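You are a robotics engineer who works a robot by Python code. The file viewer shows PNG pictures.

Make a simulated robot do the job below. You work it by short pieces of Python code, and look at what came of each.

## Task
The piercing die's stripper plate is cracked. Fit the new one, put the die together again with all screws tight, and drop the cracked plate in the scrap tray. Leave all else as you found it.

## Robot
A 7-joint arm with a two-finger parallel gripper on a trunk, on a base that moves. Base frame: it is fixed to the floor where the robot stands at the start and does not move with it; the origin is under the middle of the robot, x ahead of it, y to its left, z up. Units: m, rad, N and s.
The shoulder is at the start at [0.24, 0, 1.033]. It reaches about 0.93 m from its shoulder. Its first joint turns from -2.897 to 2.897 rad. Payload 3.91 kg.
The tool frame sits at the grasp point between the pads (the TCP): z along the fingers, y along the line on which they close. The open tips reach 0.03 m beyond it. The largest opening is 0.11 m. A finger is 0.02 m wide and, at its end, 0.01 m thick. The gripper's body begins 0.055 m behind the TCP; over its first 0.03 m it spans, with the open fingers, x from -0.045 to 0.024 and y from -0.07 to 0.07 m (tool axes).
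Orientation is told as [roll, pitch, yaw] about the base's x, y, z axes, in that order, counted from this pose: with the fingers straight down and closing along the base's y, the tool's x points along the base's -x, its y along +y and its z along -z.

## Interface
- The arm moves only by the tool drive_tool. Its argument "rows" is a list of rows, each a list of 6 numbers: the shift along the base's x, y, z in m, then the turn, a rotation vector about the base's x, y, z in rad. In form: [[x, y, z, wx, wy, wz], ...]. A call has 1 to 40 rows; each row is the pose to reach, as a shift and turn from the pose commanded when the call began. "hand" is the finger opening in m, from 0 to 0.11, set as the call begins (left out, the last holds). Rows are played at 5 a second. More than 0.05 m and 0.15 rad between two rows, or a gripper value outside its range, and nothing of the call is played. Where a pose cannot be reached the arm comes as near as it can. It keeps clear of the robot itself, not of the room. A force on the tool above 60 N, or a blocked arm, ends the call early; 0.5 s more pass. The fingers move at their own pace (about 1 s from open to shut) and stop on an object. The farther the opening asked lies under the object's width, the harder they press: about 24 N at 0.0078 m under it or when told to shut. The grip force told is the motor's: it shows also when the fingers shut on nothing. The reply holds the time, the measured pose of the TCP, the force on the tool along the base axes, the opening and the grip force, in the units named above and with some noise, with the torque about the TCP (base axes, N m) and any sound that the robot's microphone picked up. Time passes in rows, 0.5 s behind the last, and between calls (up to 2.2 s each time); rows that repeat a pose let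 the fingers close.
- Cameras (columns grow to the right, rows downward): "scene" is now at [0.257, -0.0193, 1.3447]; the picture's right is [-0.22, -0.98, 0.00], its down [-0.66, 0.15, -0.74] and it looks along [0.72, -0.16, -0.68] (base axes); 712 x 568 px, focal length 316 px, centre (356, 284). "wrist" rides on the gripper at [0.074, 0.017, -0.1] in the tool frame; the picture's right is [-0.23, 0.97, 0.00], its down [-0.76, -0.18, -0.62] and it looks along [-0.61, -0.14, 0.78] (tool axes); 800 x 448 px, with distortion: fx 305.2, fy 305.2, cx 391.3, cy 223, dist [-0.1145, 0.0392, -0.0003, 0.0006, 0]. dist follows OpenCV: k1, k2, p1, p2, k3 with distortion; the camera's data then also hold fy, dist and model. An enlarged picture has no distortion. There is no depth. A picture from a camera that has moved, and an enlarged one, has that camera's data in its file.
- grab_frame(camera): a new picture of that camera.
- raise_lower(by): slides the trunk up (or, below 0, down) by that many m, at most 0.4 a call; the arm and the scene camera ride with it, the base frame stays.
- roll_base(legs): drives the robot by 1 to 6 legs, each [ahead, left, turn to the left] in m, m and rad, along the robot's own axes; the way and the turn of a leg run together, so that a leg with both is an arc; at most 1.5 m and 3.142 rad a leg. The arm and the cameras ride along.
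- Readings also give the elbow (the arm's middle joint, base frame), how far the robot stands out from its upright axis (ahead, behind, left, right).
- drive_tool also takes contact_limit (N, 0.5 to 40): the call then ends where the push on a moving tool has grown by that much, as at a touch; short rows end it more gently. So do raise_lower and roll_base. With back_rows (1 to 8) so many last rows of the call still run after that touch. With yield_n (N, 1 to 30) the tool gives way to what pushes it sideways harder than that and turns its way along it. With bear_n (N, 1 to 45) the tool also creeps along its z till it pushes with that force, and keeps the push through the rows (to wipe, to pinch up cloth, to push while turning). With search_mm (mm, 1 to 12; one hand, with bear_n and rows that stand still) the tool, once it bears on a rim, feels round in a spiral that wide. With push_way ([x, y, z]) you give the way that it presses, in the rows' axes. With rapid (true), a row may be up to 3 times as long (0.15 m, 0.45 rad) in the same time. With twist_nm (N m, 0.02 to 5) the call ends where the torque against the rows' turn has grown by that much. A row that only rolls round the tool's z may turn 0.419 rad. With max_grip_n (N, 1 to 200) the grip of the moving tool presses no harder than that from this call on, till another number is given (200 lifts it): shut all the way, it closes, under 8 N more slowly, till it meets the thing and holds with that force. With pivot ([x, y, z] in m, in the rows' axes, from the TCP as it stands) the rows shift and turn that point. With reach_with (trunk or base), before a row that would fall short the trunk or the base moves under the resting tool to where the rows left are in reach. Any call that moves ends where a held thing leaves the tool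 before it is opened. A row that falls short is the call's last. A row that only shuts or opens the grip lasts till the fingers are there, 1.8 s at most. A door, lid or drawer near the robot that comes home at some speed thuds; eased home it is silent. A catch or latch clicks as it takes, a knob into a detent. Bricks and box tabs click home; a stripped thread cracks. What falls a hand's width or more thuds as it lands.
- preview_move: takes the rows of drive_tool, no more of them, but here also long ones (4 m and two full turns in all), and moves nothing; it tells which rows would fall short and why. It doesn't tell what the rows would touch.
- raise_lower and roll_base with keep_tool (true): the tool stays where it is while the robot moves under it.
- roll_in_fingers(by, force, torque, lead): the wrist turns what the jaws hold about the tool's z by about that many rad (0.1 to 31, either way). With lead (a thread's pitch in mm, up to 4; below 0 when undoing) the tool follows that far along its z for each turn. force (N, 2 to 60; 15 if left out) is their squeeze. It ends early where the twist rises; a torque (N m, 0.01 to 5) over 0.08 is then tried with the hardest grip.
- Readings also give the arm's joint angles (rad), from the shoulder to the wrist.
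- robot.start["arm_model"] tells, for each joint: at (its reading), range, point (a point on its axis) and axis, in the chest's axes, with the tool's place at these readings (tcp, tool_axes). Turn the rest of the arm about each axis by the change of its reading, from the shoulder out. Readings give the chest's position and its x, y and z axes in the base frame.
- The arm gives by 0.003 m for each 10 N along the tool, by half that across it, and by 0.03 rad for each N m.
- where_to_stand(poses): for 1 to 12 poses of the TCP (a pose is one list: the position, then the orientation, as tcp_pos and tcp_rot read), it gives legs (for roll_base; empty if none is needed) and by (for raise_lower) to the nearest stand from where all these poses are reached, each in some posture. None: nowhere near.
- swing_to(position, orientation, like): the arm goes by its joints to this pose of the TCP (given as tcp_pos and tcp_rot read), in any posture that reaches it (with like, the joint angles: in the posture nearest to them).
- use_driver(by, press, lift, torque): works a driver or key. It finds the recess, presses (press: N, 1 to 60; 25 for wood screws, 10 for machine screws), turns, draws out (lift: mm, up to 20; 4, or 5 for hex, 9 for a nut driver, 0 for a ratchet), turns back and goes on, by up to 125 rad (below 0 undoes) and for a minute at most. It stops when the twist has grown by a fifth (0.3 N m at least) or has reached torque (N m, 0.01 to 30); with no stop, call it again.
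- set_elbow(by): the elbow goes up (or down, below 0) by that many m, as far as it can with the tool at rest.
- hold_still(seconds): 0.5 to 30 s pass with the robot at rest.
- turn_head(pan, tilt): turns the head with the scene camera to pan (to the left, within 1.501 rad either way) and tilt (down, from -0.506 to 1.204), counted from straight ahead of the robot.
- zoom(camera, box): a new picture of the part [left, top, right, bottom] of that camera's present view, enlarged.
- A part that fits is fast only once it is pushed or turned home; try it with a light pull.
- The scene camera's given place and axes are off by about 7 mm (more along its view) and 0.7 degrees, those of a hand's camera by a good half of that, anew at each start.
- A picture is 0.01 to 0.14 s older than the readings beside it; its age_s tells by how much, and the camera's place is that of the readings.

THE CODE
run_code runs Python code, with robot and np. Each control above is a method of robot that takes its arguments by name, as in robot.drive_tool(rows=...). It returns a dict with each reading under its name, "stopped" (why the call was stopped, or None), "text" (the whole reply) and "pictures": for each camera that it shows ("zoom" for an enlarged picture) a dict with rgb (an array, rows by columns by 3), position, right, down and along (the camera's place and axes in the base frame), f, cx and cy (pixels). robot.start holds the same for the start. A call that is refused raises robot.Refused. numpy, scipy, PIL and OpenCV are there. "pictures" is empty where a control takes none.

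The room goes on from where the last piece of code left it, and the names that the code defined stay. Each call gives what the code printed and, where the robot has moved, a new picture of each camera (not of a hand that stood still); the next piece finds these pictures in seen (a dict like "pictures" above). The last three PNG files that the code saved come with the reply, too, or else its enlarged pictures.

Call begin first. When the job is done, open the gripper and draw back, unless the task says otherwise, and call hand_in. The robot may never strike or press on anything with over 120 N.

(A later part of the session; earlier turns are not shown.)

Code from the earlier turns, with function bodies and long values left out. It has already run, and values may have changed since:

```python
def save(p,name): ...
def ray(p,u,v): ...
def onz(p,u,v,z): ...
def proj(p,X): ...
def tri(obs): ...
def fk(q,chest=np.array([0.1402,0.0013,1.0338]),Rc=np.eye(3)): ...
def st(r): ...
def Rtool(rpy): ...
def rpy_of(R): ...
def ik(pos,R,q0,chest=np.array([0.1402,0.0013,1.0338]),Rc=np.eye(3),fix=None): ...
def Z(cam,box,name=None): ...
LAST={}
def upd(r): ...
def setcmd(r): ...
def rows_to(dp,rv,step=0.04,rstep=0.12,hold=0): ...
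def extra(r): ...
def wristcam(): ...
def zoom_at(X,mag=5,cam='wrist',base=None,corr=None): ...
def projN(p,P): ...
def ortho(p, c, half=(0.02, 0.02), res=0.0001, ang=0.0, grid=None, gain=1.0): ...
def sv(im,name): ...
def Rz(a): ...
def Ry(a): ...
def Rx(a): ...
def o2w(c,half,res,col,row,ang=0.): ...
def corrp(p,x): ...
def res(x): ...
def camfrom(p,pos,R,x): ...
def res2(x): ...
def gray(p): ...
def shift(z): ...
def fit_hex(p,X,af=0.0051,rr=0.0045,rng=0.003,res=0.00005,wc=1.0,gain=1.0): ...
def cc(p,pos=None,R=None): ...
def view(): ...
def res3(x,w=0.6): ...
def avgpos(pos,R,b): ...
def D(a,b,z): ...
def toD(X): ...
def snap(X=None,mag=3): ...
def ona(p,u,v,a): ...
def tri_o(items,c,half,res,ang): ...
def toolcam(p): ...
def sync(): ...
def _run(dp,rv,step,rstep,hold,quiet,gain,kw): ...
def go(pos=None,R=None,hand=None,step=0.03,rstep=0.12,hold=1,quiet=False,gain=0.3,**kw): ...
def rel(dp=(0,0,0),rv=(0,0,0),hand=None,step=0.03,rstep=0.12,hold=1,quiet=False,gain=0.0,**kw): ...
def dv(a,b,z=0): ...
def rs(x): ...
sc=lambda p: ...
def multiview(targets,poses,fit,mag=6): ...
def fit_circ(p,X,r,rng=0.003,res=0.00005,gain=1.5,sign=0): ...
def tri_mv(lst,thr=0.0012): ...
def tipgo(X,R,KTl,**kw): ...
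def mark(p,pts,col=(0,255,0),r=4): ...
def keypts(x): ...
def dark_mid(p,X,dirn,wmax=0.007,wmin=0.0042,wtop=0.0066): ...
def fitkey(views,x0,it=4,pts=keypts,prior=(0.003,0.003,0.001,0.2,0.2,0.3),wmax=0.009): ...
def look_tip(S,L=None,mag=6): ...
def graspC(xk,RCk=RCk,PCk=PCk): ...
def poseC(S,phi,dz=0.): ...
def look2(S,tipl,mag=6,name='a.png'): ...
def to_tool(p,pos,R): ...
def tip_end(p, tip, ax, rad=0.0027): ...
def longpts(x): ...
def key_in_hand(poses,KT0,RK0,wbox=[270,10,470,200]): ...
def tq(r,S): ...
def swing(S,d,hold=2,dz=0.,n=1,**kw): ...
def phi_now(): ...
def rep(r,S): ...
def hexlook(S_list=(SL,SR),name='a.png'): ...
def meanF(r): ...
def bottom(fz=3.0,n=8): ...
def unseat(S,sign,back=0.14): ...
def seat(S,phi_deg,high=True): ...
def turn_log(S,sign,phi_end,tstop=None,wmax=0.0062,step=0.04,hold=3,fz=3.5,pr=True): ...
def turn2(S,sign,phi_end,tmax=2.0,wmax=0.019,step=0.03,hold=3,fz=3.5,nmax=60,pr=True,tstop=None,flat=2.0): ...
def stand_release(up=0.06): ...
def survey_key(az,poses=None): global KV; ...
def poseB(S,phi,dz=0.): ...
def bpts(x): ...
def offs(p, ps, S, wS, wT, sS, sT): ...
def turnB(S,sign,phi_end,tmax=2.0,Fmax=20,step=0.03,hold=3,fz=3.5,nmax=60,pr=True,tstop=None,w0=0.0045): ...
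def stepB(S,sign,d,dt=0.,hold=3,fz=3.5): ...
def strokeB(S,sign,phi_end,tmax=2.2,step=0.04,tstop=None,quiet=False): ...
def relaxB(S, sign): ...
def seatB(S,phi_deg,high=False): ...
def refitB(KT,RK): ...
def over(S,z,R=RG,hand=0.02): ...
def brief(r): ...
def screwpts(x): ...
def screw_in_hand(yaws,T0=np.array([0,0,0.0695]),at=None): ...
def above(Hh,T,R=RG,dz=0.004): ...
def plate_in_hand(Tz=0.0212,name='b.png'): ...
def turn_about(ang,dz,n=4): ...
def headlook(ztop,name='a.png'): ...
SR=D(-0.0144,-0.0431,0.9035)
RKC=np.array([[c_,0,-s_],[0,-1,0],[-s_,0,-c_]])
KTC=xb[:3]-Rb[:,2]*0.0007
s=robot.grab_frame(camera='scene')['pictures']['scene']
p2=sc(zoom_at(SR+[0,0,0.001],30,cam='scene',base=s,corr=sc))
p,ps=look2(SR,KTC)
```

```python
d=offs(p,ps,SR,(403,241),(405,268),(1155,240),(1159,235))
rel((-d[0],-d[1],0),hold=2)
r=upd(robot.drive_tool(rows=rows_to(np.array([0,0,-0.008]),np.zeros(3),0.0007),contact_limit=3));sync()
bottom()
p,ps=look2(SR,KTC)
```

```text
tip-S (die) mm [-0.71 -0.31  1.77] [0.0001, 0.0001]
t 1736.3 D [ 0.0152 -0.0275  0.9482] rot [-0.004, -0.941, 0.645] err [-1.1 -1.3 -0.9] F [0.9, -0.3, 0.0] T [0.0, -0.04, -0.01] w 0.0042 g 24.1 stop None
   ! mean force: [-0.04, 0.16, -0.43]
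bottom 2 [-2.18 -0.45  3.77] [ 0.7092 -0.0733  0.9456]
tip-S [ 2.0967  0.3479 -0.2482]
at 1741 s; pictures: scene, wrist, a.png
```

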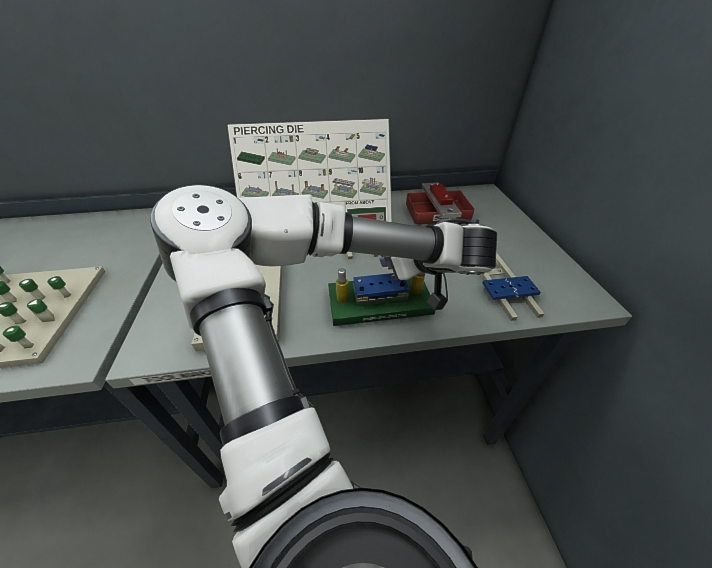

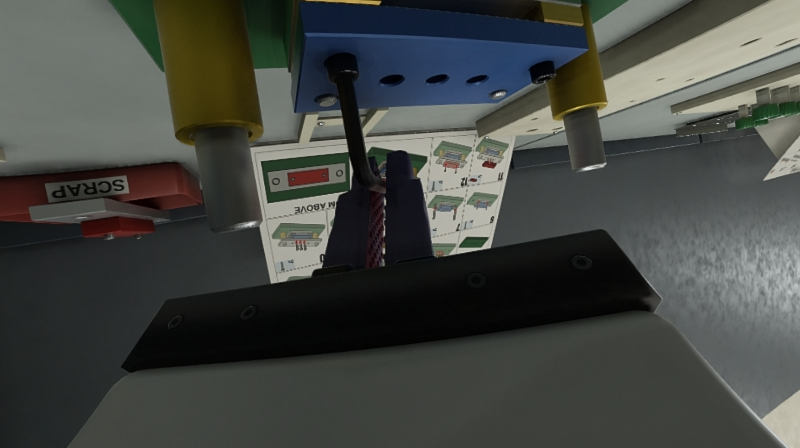

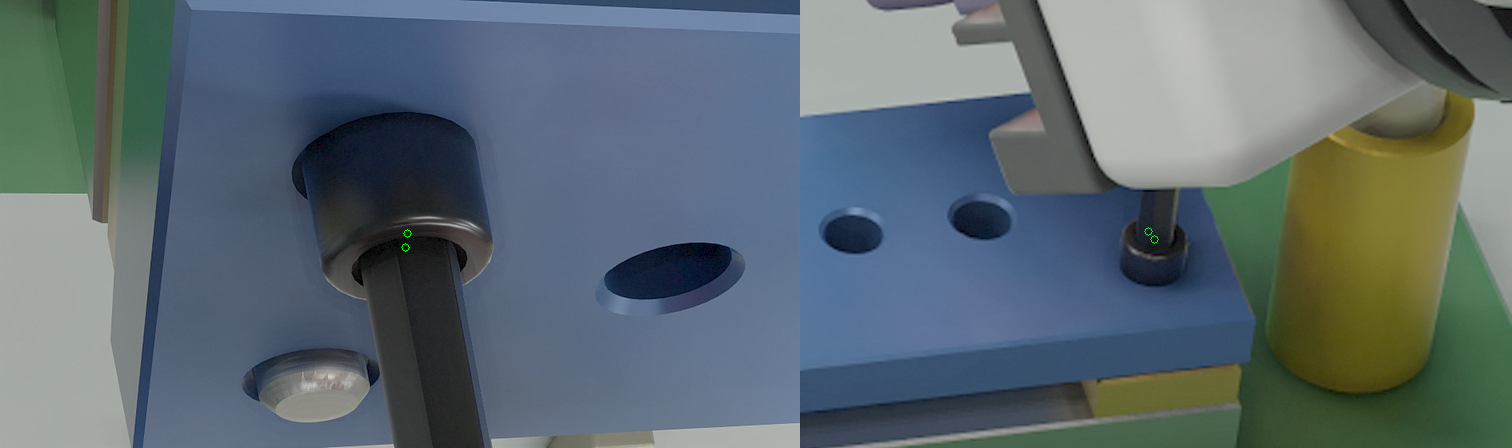

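```python
def tipdepth(S,name=None):
    # key tip against the screw head, from the wrist picture alone is left to the eye; readings here
    return (toD(avgpos(LAST['pos'],LAST['R'],wristcam())+LAST['R']@KTC)-toD(S))*1000
for d_ in (0,0.04,-0.08,0.04):
    if d_: r=swing(SR,d_,hold=2)
    for i in range(2):
        F=meanF(LAST['r']);r=rel((F[0]*0.00015,F[1]*0.00015,-0.0005 if F[2]<5 else 0),hold=3,quiet=True)
    rep(r,SR);print(meanF(r))
p,ps=look2(SR,KTC)
```

```text
phi -143.4 Tz 0.01 F [-0.6, 0.1, 2.8] T [-0.05, 0.08, -0.01] w 0.0042 tip [ 1.7  0.6 -3.4] 
[-1.27  0.11  2.09]
phi -140.6 Tz -0.00 F [0.1, 1.5, 2.5] T [-0.03, 0.07, -0.04] w 0.0042 tip [ 1.8 -0.  -2.6] 
[-0.44  1.05  3.19]
phi -145.4 Tz 0.02 F [0.7, 0.0, 5.7] T [-0.09, 0.15, 0.03] w 0.0042 tip [ 1.5 -0.  -3.2] 
[0.75 0.24 4.97]
phi -143.4 Tz -0.00 F [0.9, 0.2, 7.0] T [-0.14, 0.15, 0.01] w 0.0042 tip [ 1.3  0.1 -4.4] 
[1.17 0.61 7.22]
tip-S [ 1.1617  0.2265 -3.965 ]
at 1751 s; pictures: scene, wrist, a.png
```

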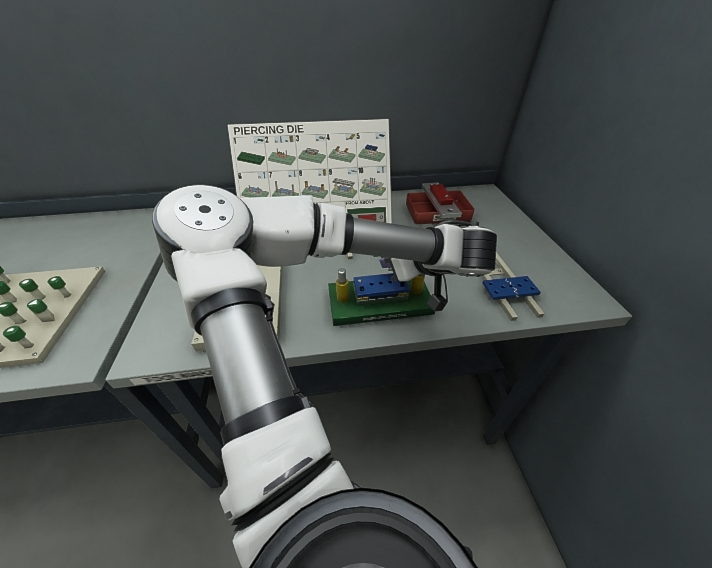

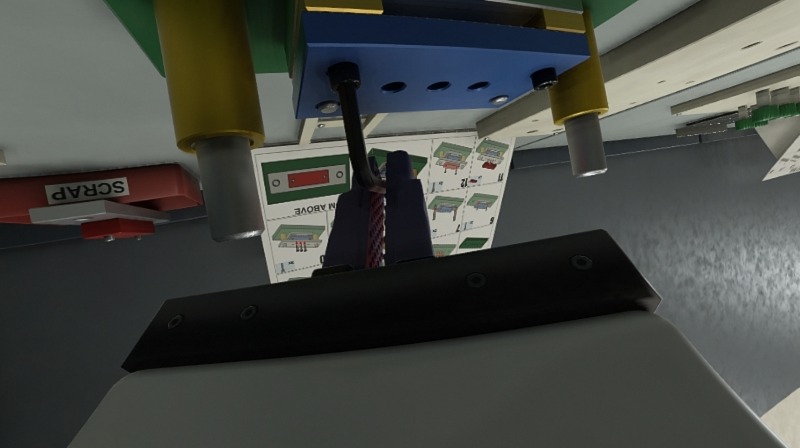

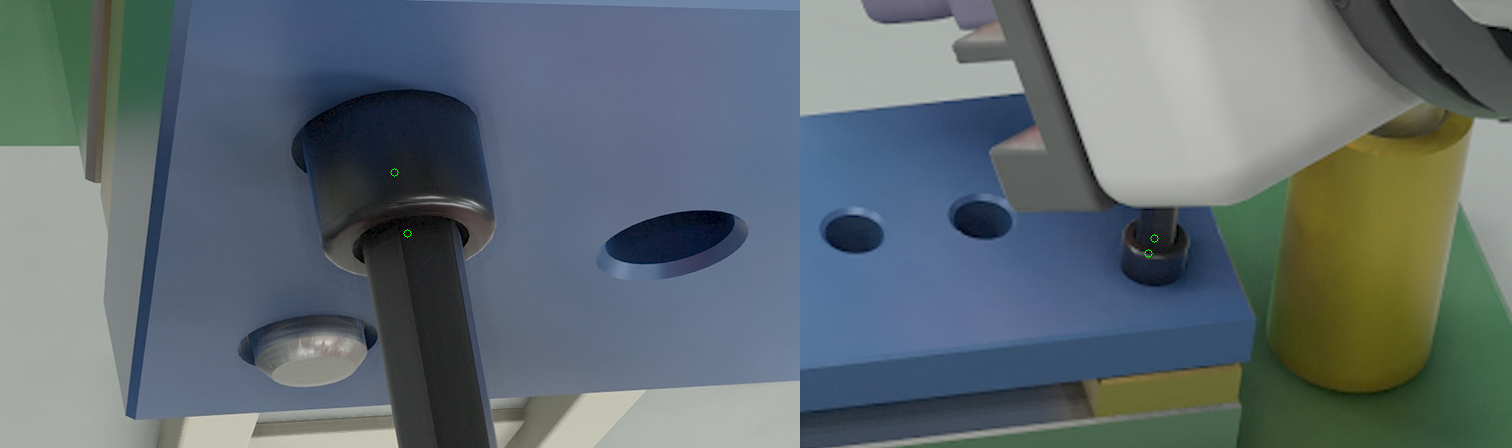

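```python
KTC=KTC+RKC@np.array([0.0012,-0.0003,0])
LOG={'R':[],'L':[]}
lg=strokeB(SR,-1,181,tmax=1.3,quiet=True);LOG['R'].append(lg)
print(LAST['q'])
ph=relaxB(SR,-1);print(ph)
```

```text
[(214.8, 0.01, 0), (212.4, 0.02, -1), (210.0, 0.06, 0), (207.8, 0.12, 1), (205.7, 0.18, 0), (203.5, 0.16, 0), (201.1, 0.16, 1), (199.0, 0.16, 1), (196.6, 0.17, 0), (194.4, 0.16, -1), (192.3, 0.2, 0), (190.0, 0.21, 0), (187.7, 0.15, -1), (185.1, 0.16, 0), (182.8, 0.18, -1), (180.6, 0.2, -1)]
[-0.864  1.901  1.639  2.232  2.335  1.239  1.492]
phi -174.3 Tz -0.06 F [1.1, -0.1, 6.8] T [-0.04, 0.18, -0.05] w 0.0042 tip [ 0.1 -0.4 -4.1] 
185.74045118666598
at 1765 s; pictures: scene, wrist
```

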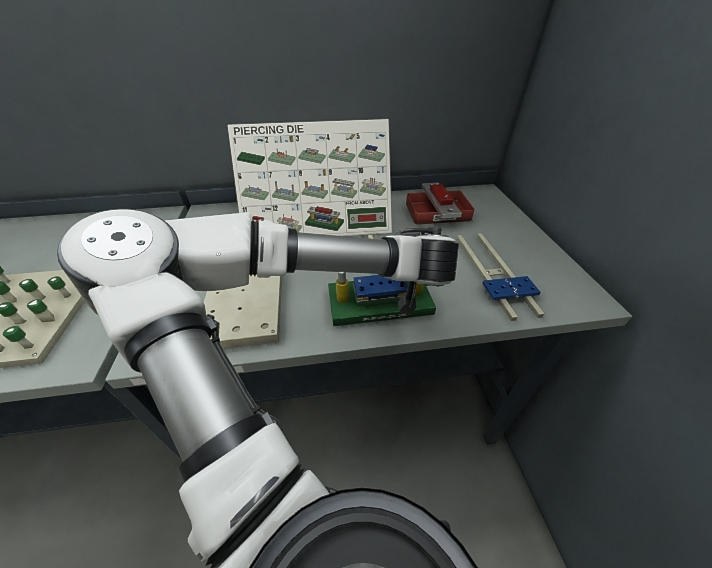

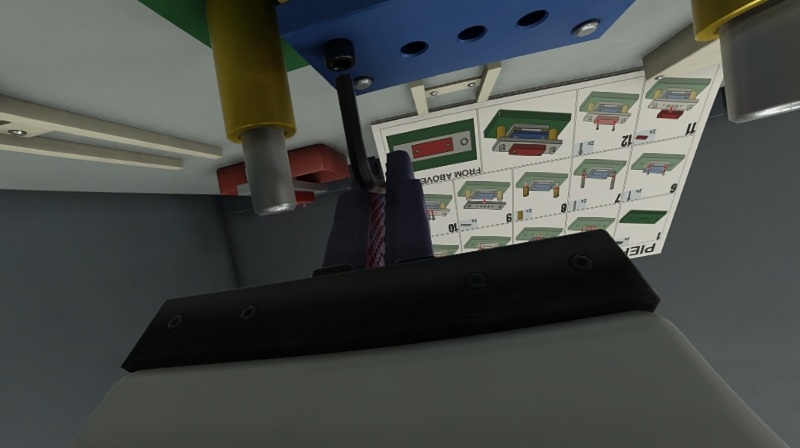

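```python
def home(S,n=4):
    for d_ in (0,0.04,-0.08,0.04)[:n]:
        if d_: r=swing(S,d_,hold=2)
        for i in range(2):
            F=meanF(LAST['r']);r=rel((F[0]*0.00015,F[1]*0.00015,-0.0005 if F[2]<4 else (0.0003 if F[2]>6.5 else 0)),hold=3,quiet=True)
    t=tipdepth(S);print('home: tip',t.round(1),meanF(r));return t[2]
ok=seatB(SR,247.5);z=home(SR)
p,ps=look2(SR,KTC)
```

```text
bottom 2 [0.49 1.03 5.87] [ 0.6944 -0.0617  0.9414]
err mm [ 0.4  0.3 -2.2] tip depth mm -4.5
home: tip [ 1.1  0.5 -5. ] [-0.92 -0.85  2.85]
tip-S [ 1.1305  0.5315 -5.0243]
at 1786 s; pictures: scene, wrist, a.png
```

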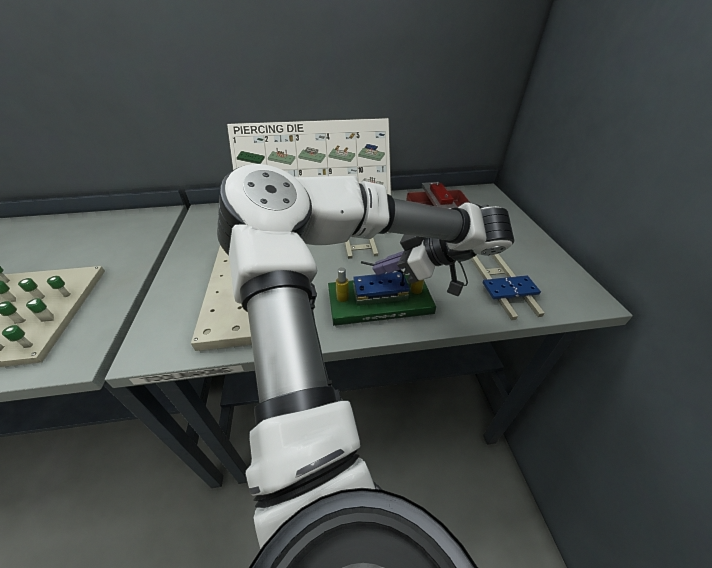

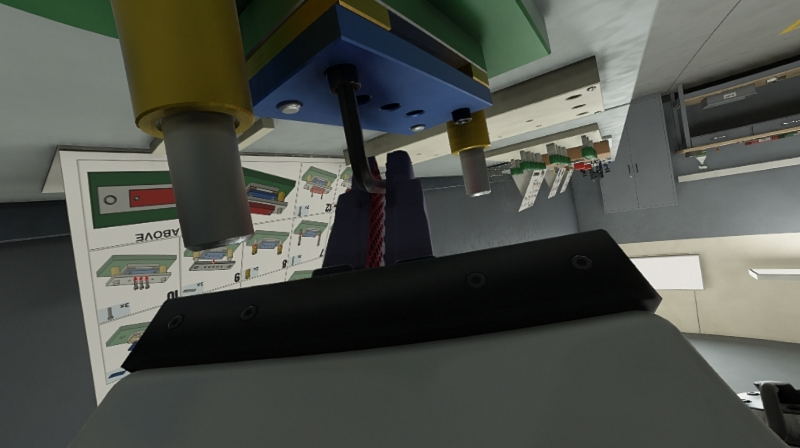

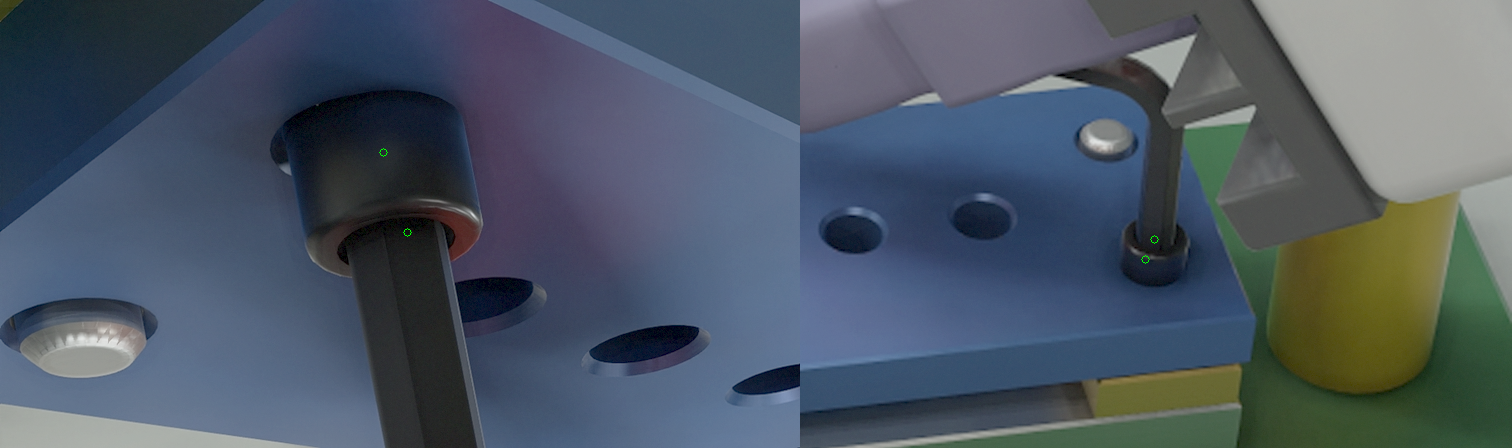

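```python
lg=strokeB(SR,-1,181,tmax=1.3,quiet=True);LOG['R'].append(lg)
ph=relaxB(SR,-1);print(ph)
w=toolcam(Z('wrist',[290,50,450,210]));sv(mark(w,[KTC,KTC+RKC[:,2]*0.01,KTC+RKC[:,2]*0.02]),'a.png')
```

```text
[(245.6, 0.06, 0), (242.8, -0.0, 0), (241.2, 0.13, 1), (239.0, 0.19, 2), (236.8, 0.31, 3), (234.4, 0.25, 0), (232.2, 0.22, 1), (229.8, 0.22, 3), (227.5, 0.22, 3), (225.2, 0.22, 3), (222.9, 0.29, 2), (220.8, 0.32, 1), (218.4, 0.2, 1), (215.9, 0.23, 0), (213.6, 0.21, 1), (211.6, 0.27, 1), (209.4, 0.27, 2), (207.4, 0.4, 1), (205.2, 0.46, 2), (202.9, 0.53, 1), (200.9, 0.48, 2), (198.2, 0.47, 2), (195.6, 0.44, 4), (193.3, 0.32, 2), (191.0, 0.35, 1), (188.6, 0.43, 1), (186.6, 0.32, 1), (184.2, 0.37, 1), (181.9, 0.43, 1), (179.6, 0.4, 0)]
phi -173.9 Tz 0.00 F [-0.3, -0.5, 2.1] T [-0.02, 0.08, 0.02] w 0.0043 tip [ 1.5 -0.4 -3.6] 
186.09802850875795
at 1812 s; pictures: scene, wrist, a.png
```

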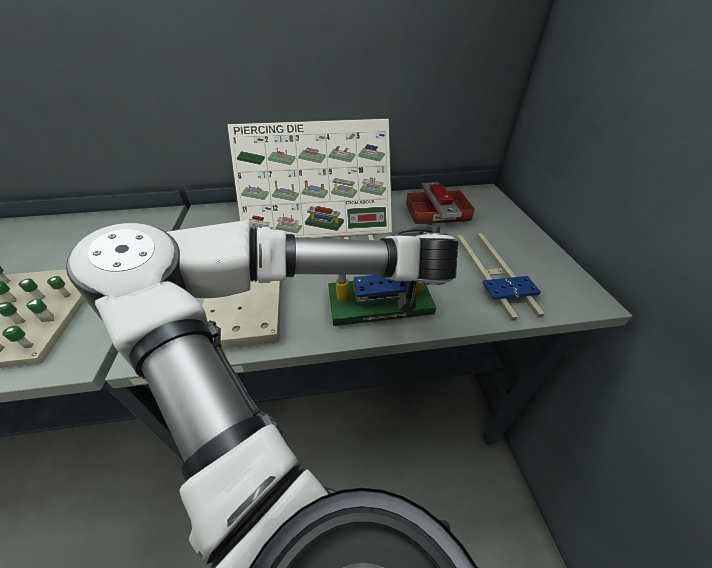

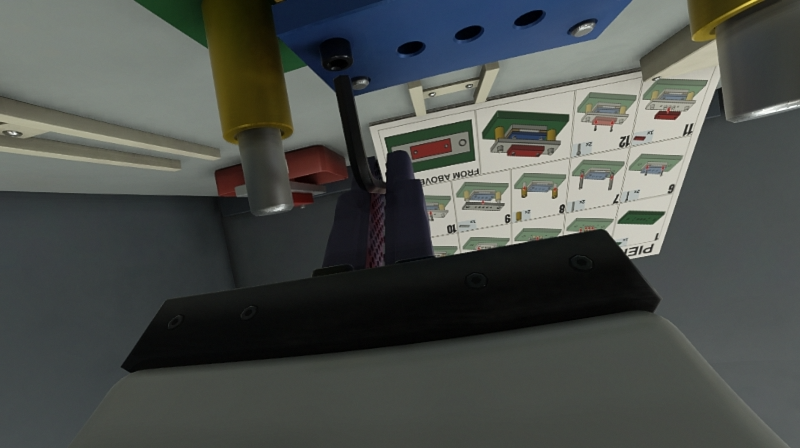

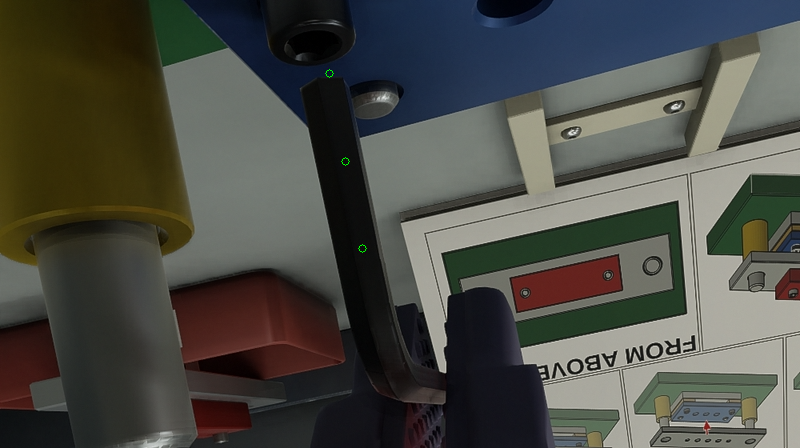

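```python
KTC=KTC+RKC@np.array([0,-0.0002,0.001]);RKC=RKC@Ry(-0.02)
ok=seatB(SR,246.5);z=home(SR,1)
if z<-2.5:
    lg=strokeB(SR,-1,181,tmax=1.3,quiet=True);LOG['R'].append(lg)
    ph=relaxB(SR,-1);print(ph)
w=toolcam(Z('wrist',[290,50,450,210]));sv(mark(w,[KTC,KTC+RKC[:,2]*0.01,KTC+RKC[:,2]*0.02]),'a.png')
```

```text
bottom 2 [0.43 2.79 3.6 ] [ 0.6931 -0.0629  0.9461]
err mm [-0.   0.6 -3.1] tip depth mm -0.5
home: tip [-0.7  1.  -3.1] [2.19 1.58 2.27]
[(244.3, -0.02, 0), (242.0, 0.03, -1), (240.3, 0.11, 0), (238.1, 0.33, 2), (235.7, 0.38, 3), (233.8, 0.48, 3), (231.7, 0.63, 3), (229.2, 0.62, 4), (227.1, 0.53, 0), (224.7, 0.54, 3), (222.3, 0.5, 1), (220.0, 0.45, 2), (217.6, 0.42, 1), (215.3, 0.48, 1), (213.1, 0.39, 1), (210.7, 0.54, 2), (208.4, 0.48, 1), (206.1, 0.48, -1), (204.2, 0.56, 0), (202.1, 0.78, 1), (199.6, 0.76, 3), (197.6, 0.67, 1), (194.9, 0.64, 2), (192.8, 0.55, 1), (190.2, 0.51, 1), (187.9, 0.51, 2), (185.8, 0.59, 2), (183.5, 0.58, 3), (181.5, 0.61, 2), (178.9, 0.68, 3)]
phi -175.4 Tz -0.00 F [0.1, -0.9, 3.3] T [-0.03, 0.04, 0.03] w 0.0042 tip [ 1.   0.7 -3.2] 
184.63471510910793
at 1849 s; pictures: scene, wrist, a.png
```

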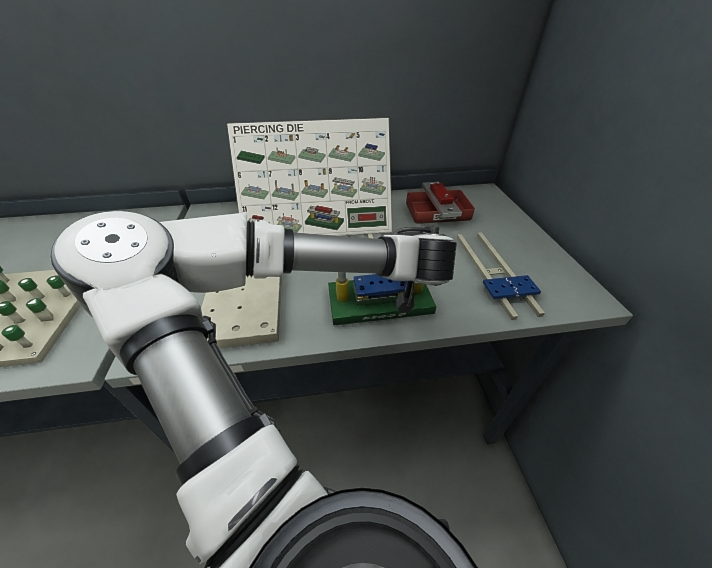

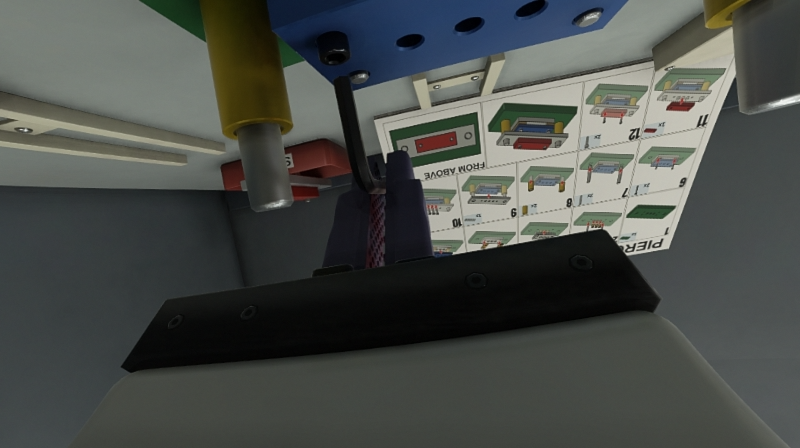

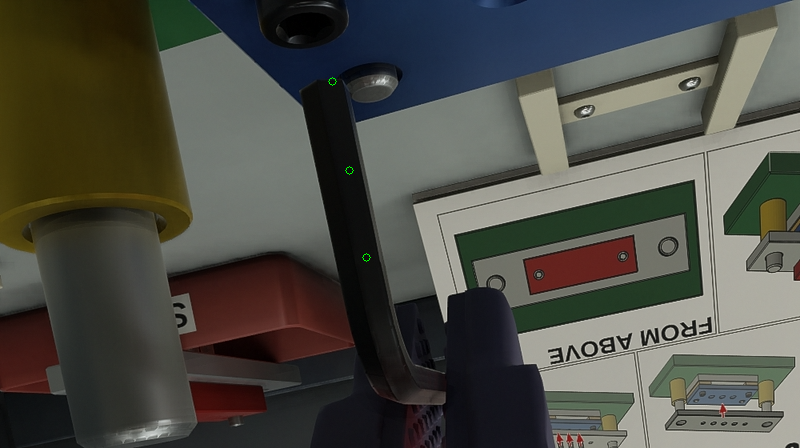

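```python
KTC=KTC+RKC@np.array([0,0.0003,0.0005])
ok=seatB(SR,245.5);z=home(SR,2)
if z<-2.5:
    lg=strokeB(SR,-1,181,tmax=1.25,quiet=True);LOG['R'].append(lg)
    ph=relaxB(SR,-1);print(ph)
w=toolcam(Z('wrist',[290,50,450,210]));sv(mark(w,[KTC,KTC+RKC[:,2]*0.01,KTC+RKC[:,2]*0.02]),'a.png')
```

```text
bottom 3 [0.47 1.6  5.4 ] [ 0.6943 -0.0656  0.9448]
err mm [ 0.   0.8 -2. ] tip depth mm -0.4
home: tip [-0.2 -0.9 -0.6] [ 0.42 -0.45  5.6 ]
at 1864 s; pictures: scene, wrist, a.png
```

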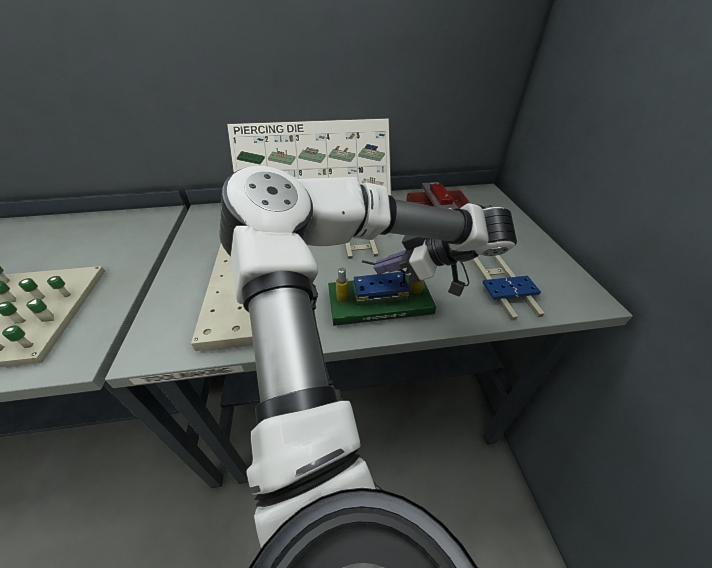

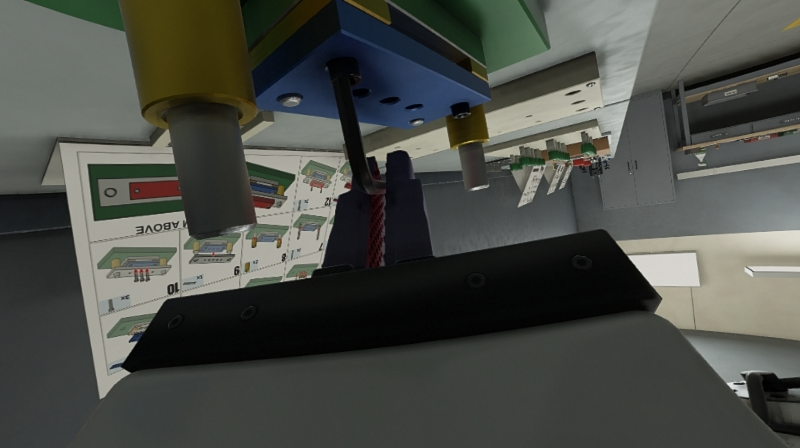

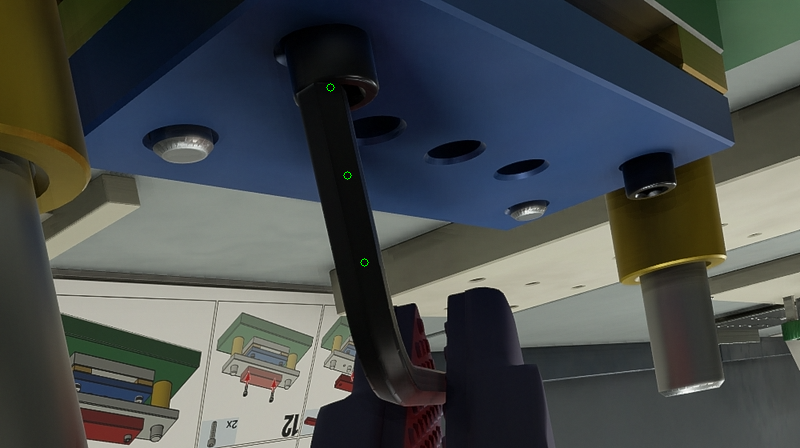

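```python
rel((0,0,0.003),step=0.001,hold=3)
p,ps=look2(SR,KTC)
```

```text
t 1865.2 D [ 0.0004 -0.0151  0.945 ] rot [-0.007, -0.967, 1.186] err [-2.6 -0.9 -1.3] F [-0.2, -0.9, -0.8] T [0.03, -0.01, 0.02] w 0.0042 g 24.3 stop None
   ! mean force: [-0.12, 0.16, -0.15]
tip-S [-1.3777  0.0145  0.0212]
at 1865 s; pictures: scene, wrist, a.png
```

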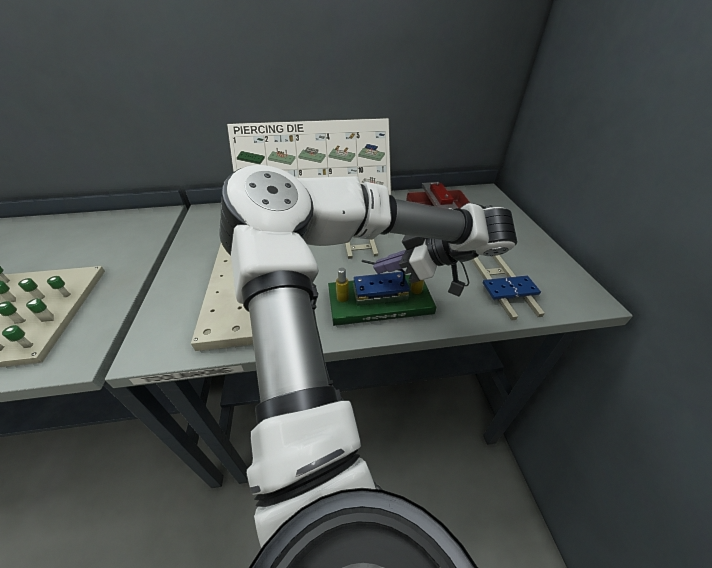

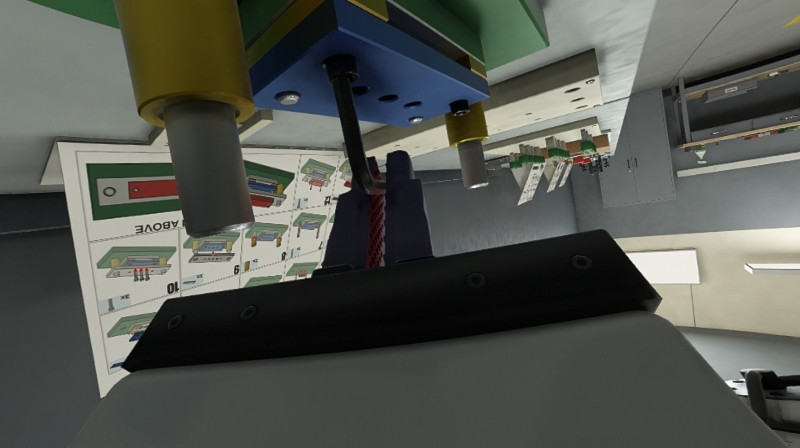

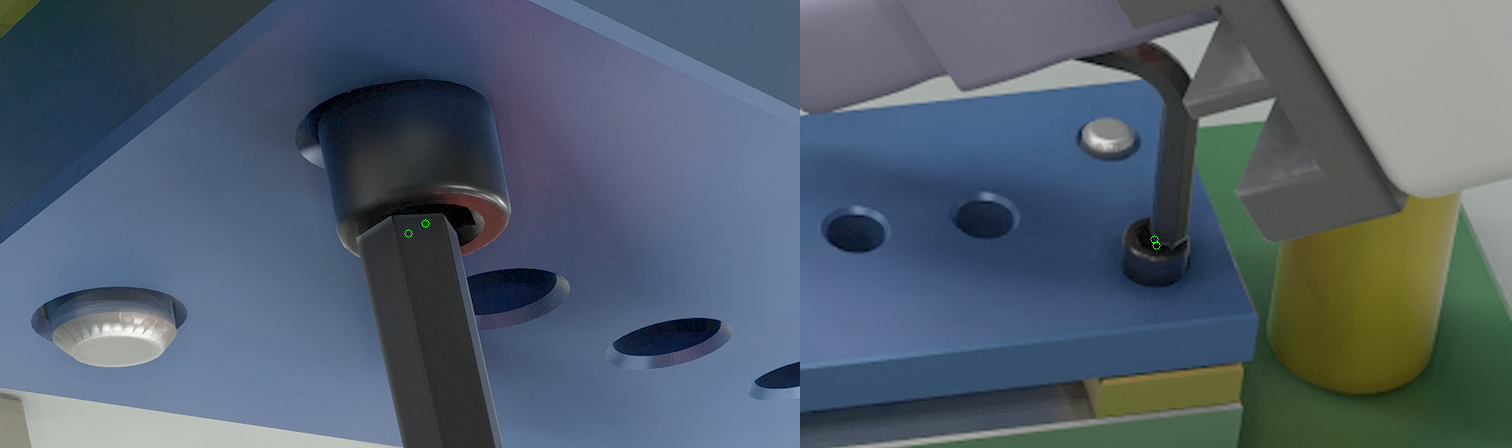

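```python
d=offs(p,ps,SR,(424,228),(408,235),(1156,240),(1169,237))
model=avgpos(LAST['pos'],LAST['R'],wristcam())+LAST['R']@KTC-SR
Rkey=LAST['R']@RKC
print('true-model in key frame mm',(Rkey.T@(d-model))*1000)
# tip in tool frame from the wrist ray (lateral) for reference
pt_=toolcam(p) if False else None
```

```text
tip-S (die) mm [-0.44 -1.8   0.87] [0.0001, 0.0001]
true-model in key frame mm [1.0914 1.7314 0.8437]
at 1865 s; pictures: none, as the robot has not moved
```

```python
KTC=KTC+RKC@np.array([0.0008,0.0008,0.0007])
rel((0,0,0.0015),hold=1,quiet=True)
rel((-d[0],-d[1],0),hold=3)
def sink(S):
    r=upd(robot.drive_tool(rows=rows_to(np.array([0,0,-0.009]),np.zeros(3),0.0007),contact_limit=3));sync()
    bottom(fz=2.5);return home(S,2)
z=sink(SR)
p,ps=look2(SR,KTC)
```

```text
t 1866.7 D [ 0.0019 -0.0121  0.9478] rot [-0.008, -0.966, 1.185] err [-1.7  0.4  0. ] F [0.7, -0.6, 0.1] T [-0.03, 0.02, -0.01] w 0.0042 g 24.0 stop None
   ! mean force: [-0.13, -0.02, -0.3]
bottom 5 [ 0.31 -1.55  2.66] [ 0.6937 -0.0617  0.9408]
home: tip [ 2.   0.4 -2.7] [-0.38 -0.53  5.48]
tip-S [ 1.9638  0.3905 -2.659 ]
at 1879 s; pictures: scene, wrist, a.png
```

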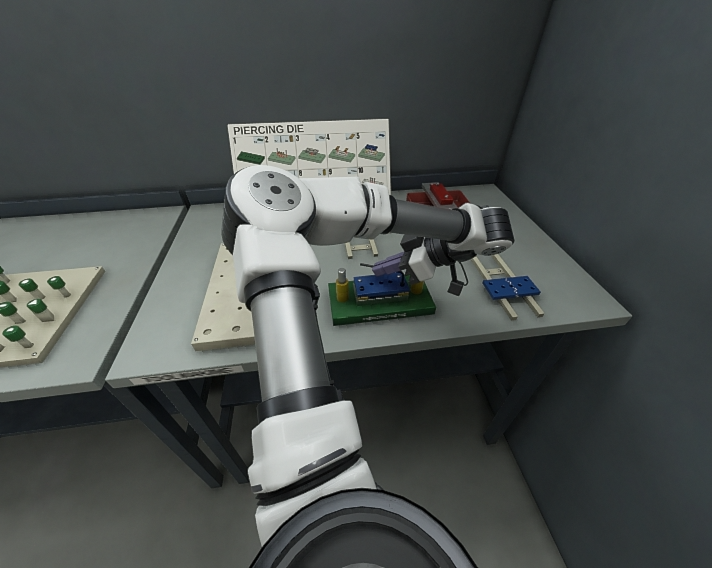

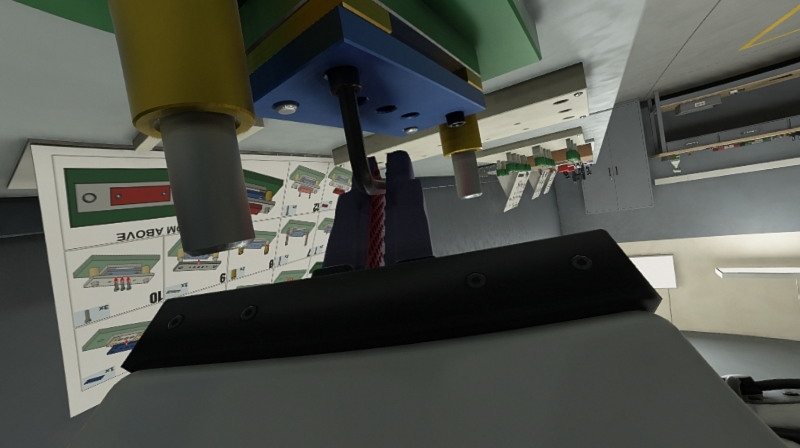

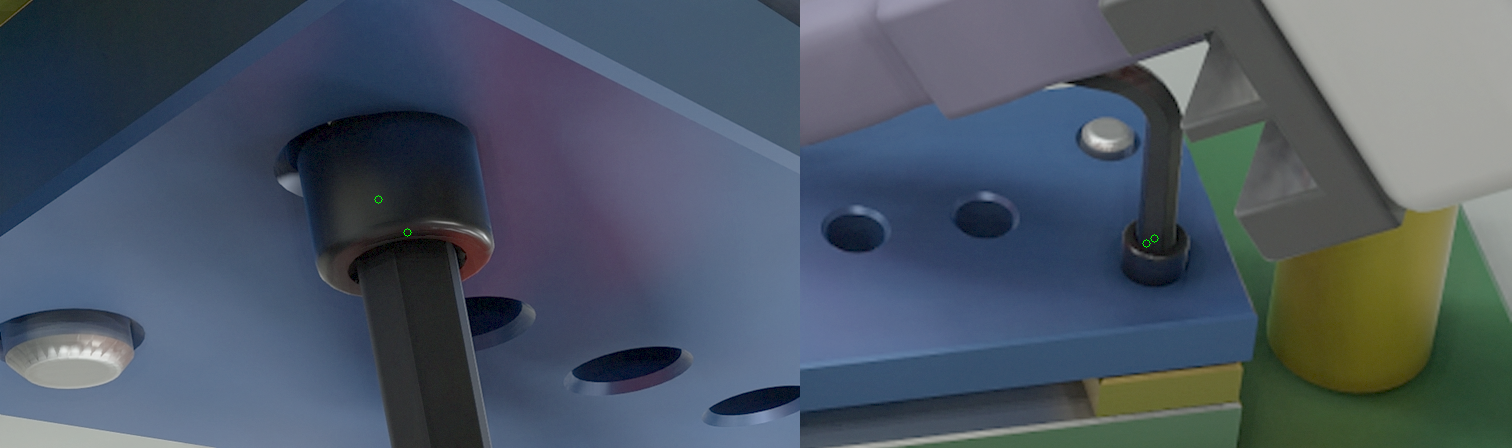

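```python
lg=strokeB(SR,-1,181,tmax=1.25,quiet=True);LOG['R'].append(lg)
p,ps=look2(SR,KTC)
```

```text
limit
[(247.7, -0.04, -1), (245.6, 0.06, -1), (243.3, 0.06, -1), (241.7, 0.31, 0), (239.6, 0.56, 4), (237.6, 0.61, 1), (235.2, 0.74, 2), (233.4, 0.92, 3), (230.7, 0.7, 3), (228.4, 0.61, 1), (226.1, 0.62, 1), (224.2, 0.69, 2), (221.7, 0.68, 3), (219.3, 0.71, 3), (216.9, 0.71, 3), (214.8, 0.75, 2), (212.5, 0.66, 1), (210.4, 0.75, 1), (208.3, 0.83, 2), (207.3, 0.84, 2), (206.4, 0.79, 2), (204.5, 1.08, 5), (203.7, 1.09, 6), (203.6, 1.2, 7), (203.2, 1.19, 7), (202.9, 1.36, 9)]
tip-S [-1.3683  3.7135 -3.2854]
at 1897 s; pictures: scene, wrist, a.png
```

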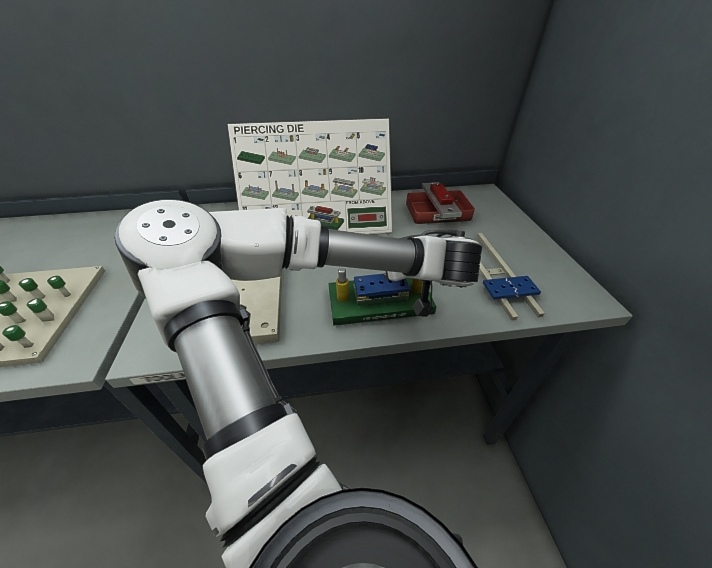

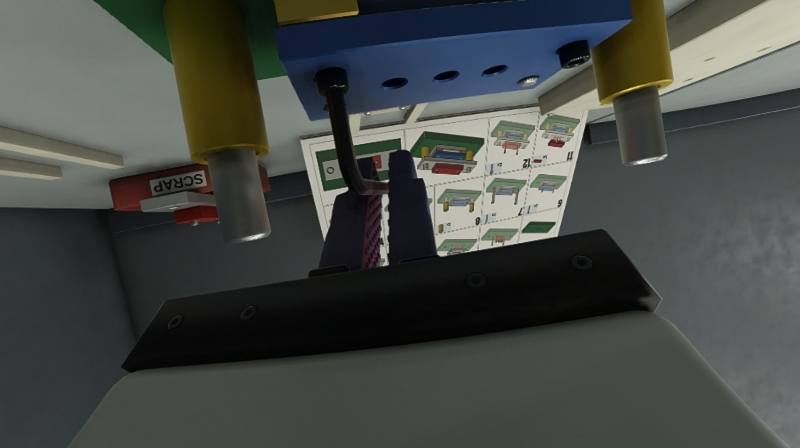

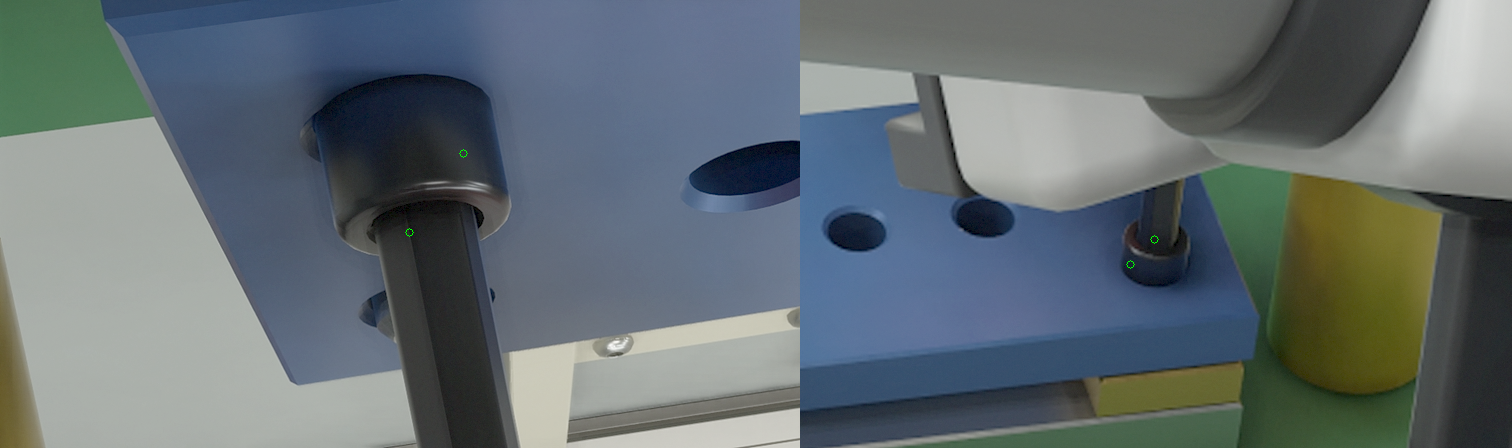

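```python
for i in range(8):
    w_=LAST['r']['width']
    r,T_,Ft=stepB(SR,-1,0.008 if w_>0.0058 else 0.015,0.0004 if w_>0.0058 else 0,hold=2)
    if abs(T_)>1.55 or r['width']>0.009: break
p,ps=look2(SR,KTC)
```

```text
1898.1 phi 202.5 Tz 1.48 w 0.0068 Ft 11.4 Fr -1.0 Fz 5.4  
1898.8 phi 202.3 Tz 1.55 w 0.0070 Ft 14.3 Fr -3.2 Fz 4.1  
tip-S [-1.7608  3.7028 -2.4042]
at 1899 s; pictures: scene, wrist, a.png
```

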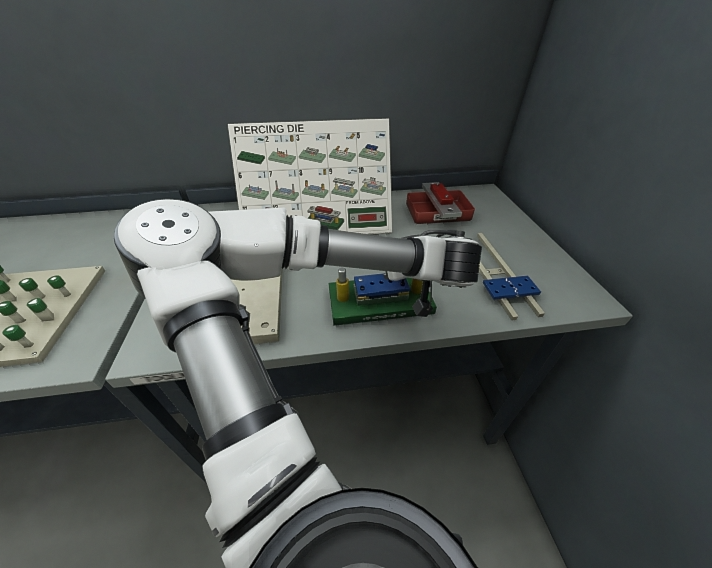

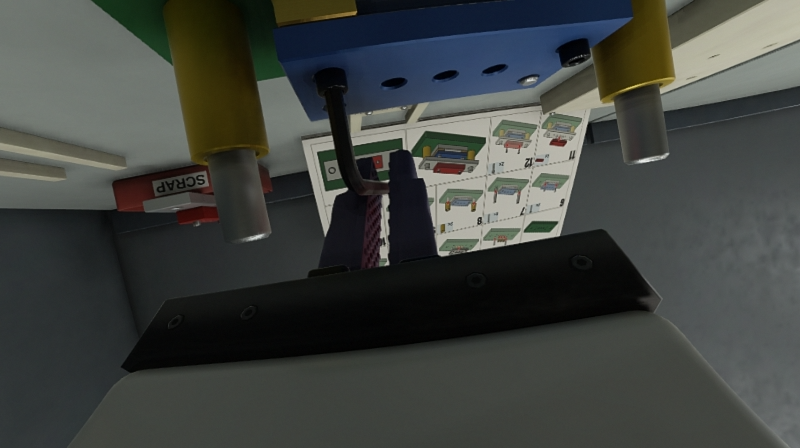

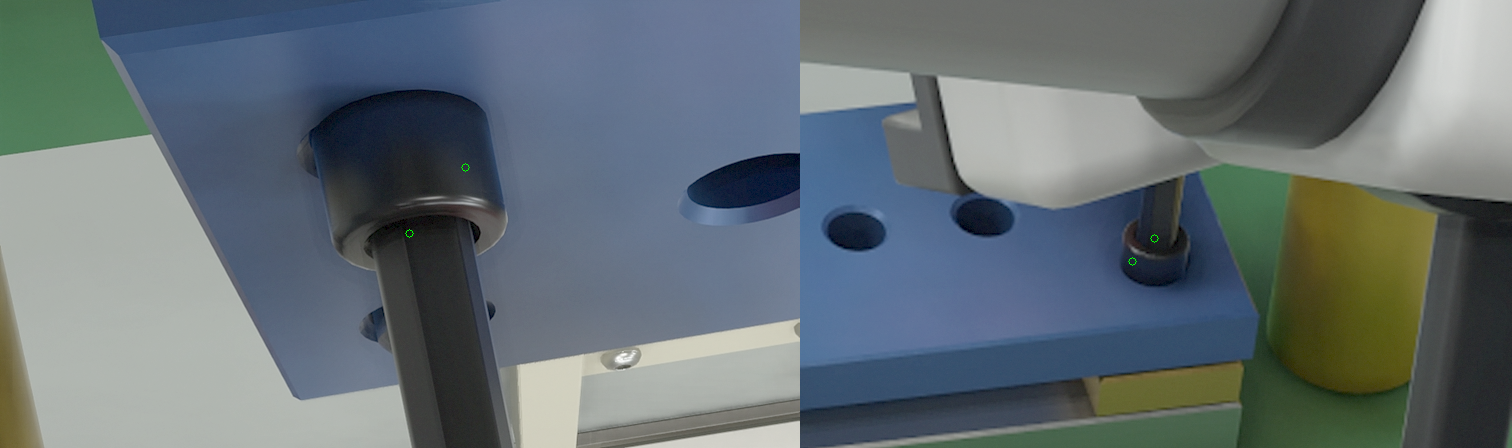

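```python
ph=relaxB(SR,-1);print(ph);PHR=ph
print(LAST['r']['width'])
rel((0,0,0.003),hold=2,quiet=True)
p,ps=look2(SR,KTC,name='b.png')
w=toolcam(Z('wrist',[290,50,450,210]));sv(mark(w,[KTC,KTC+RKC[:,2]*0.01,KTC+RKC[:,2]*0.02]),'a.png')
```

```text
phi -147.7 Tz -0.02 F [2.0, -1.7, 3.7] T [-0.11, 0.09, 0.07] w 0.0046 tip [ 0.1 -0.2 -1.9] 
212.29609482511202
0.0046
tip-S [ 0.4315 -0.2705  9.7137]
at 1912 s; pictures: scene, wrist, b.png, a.png
```

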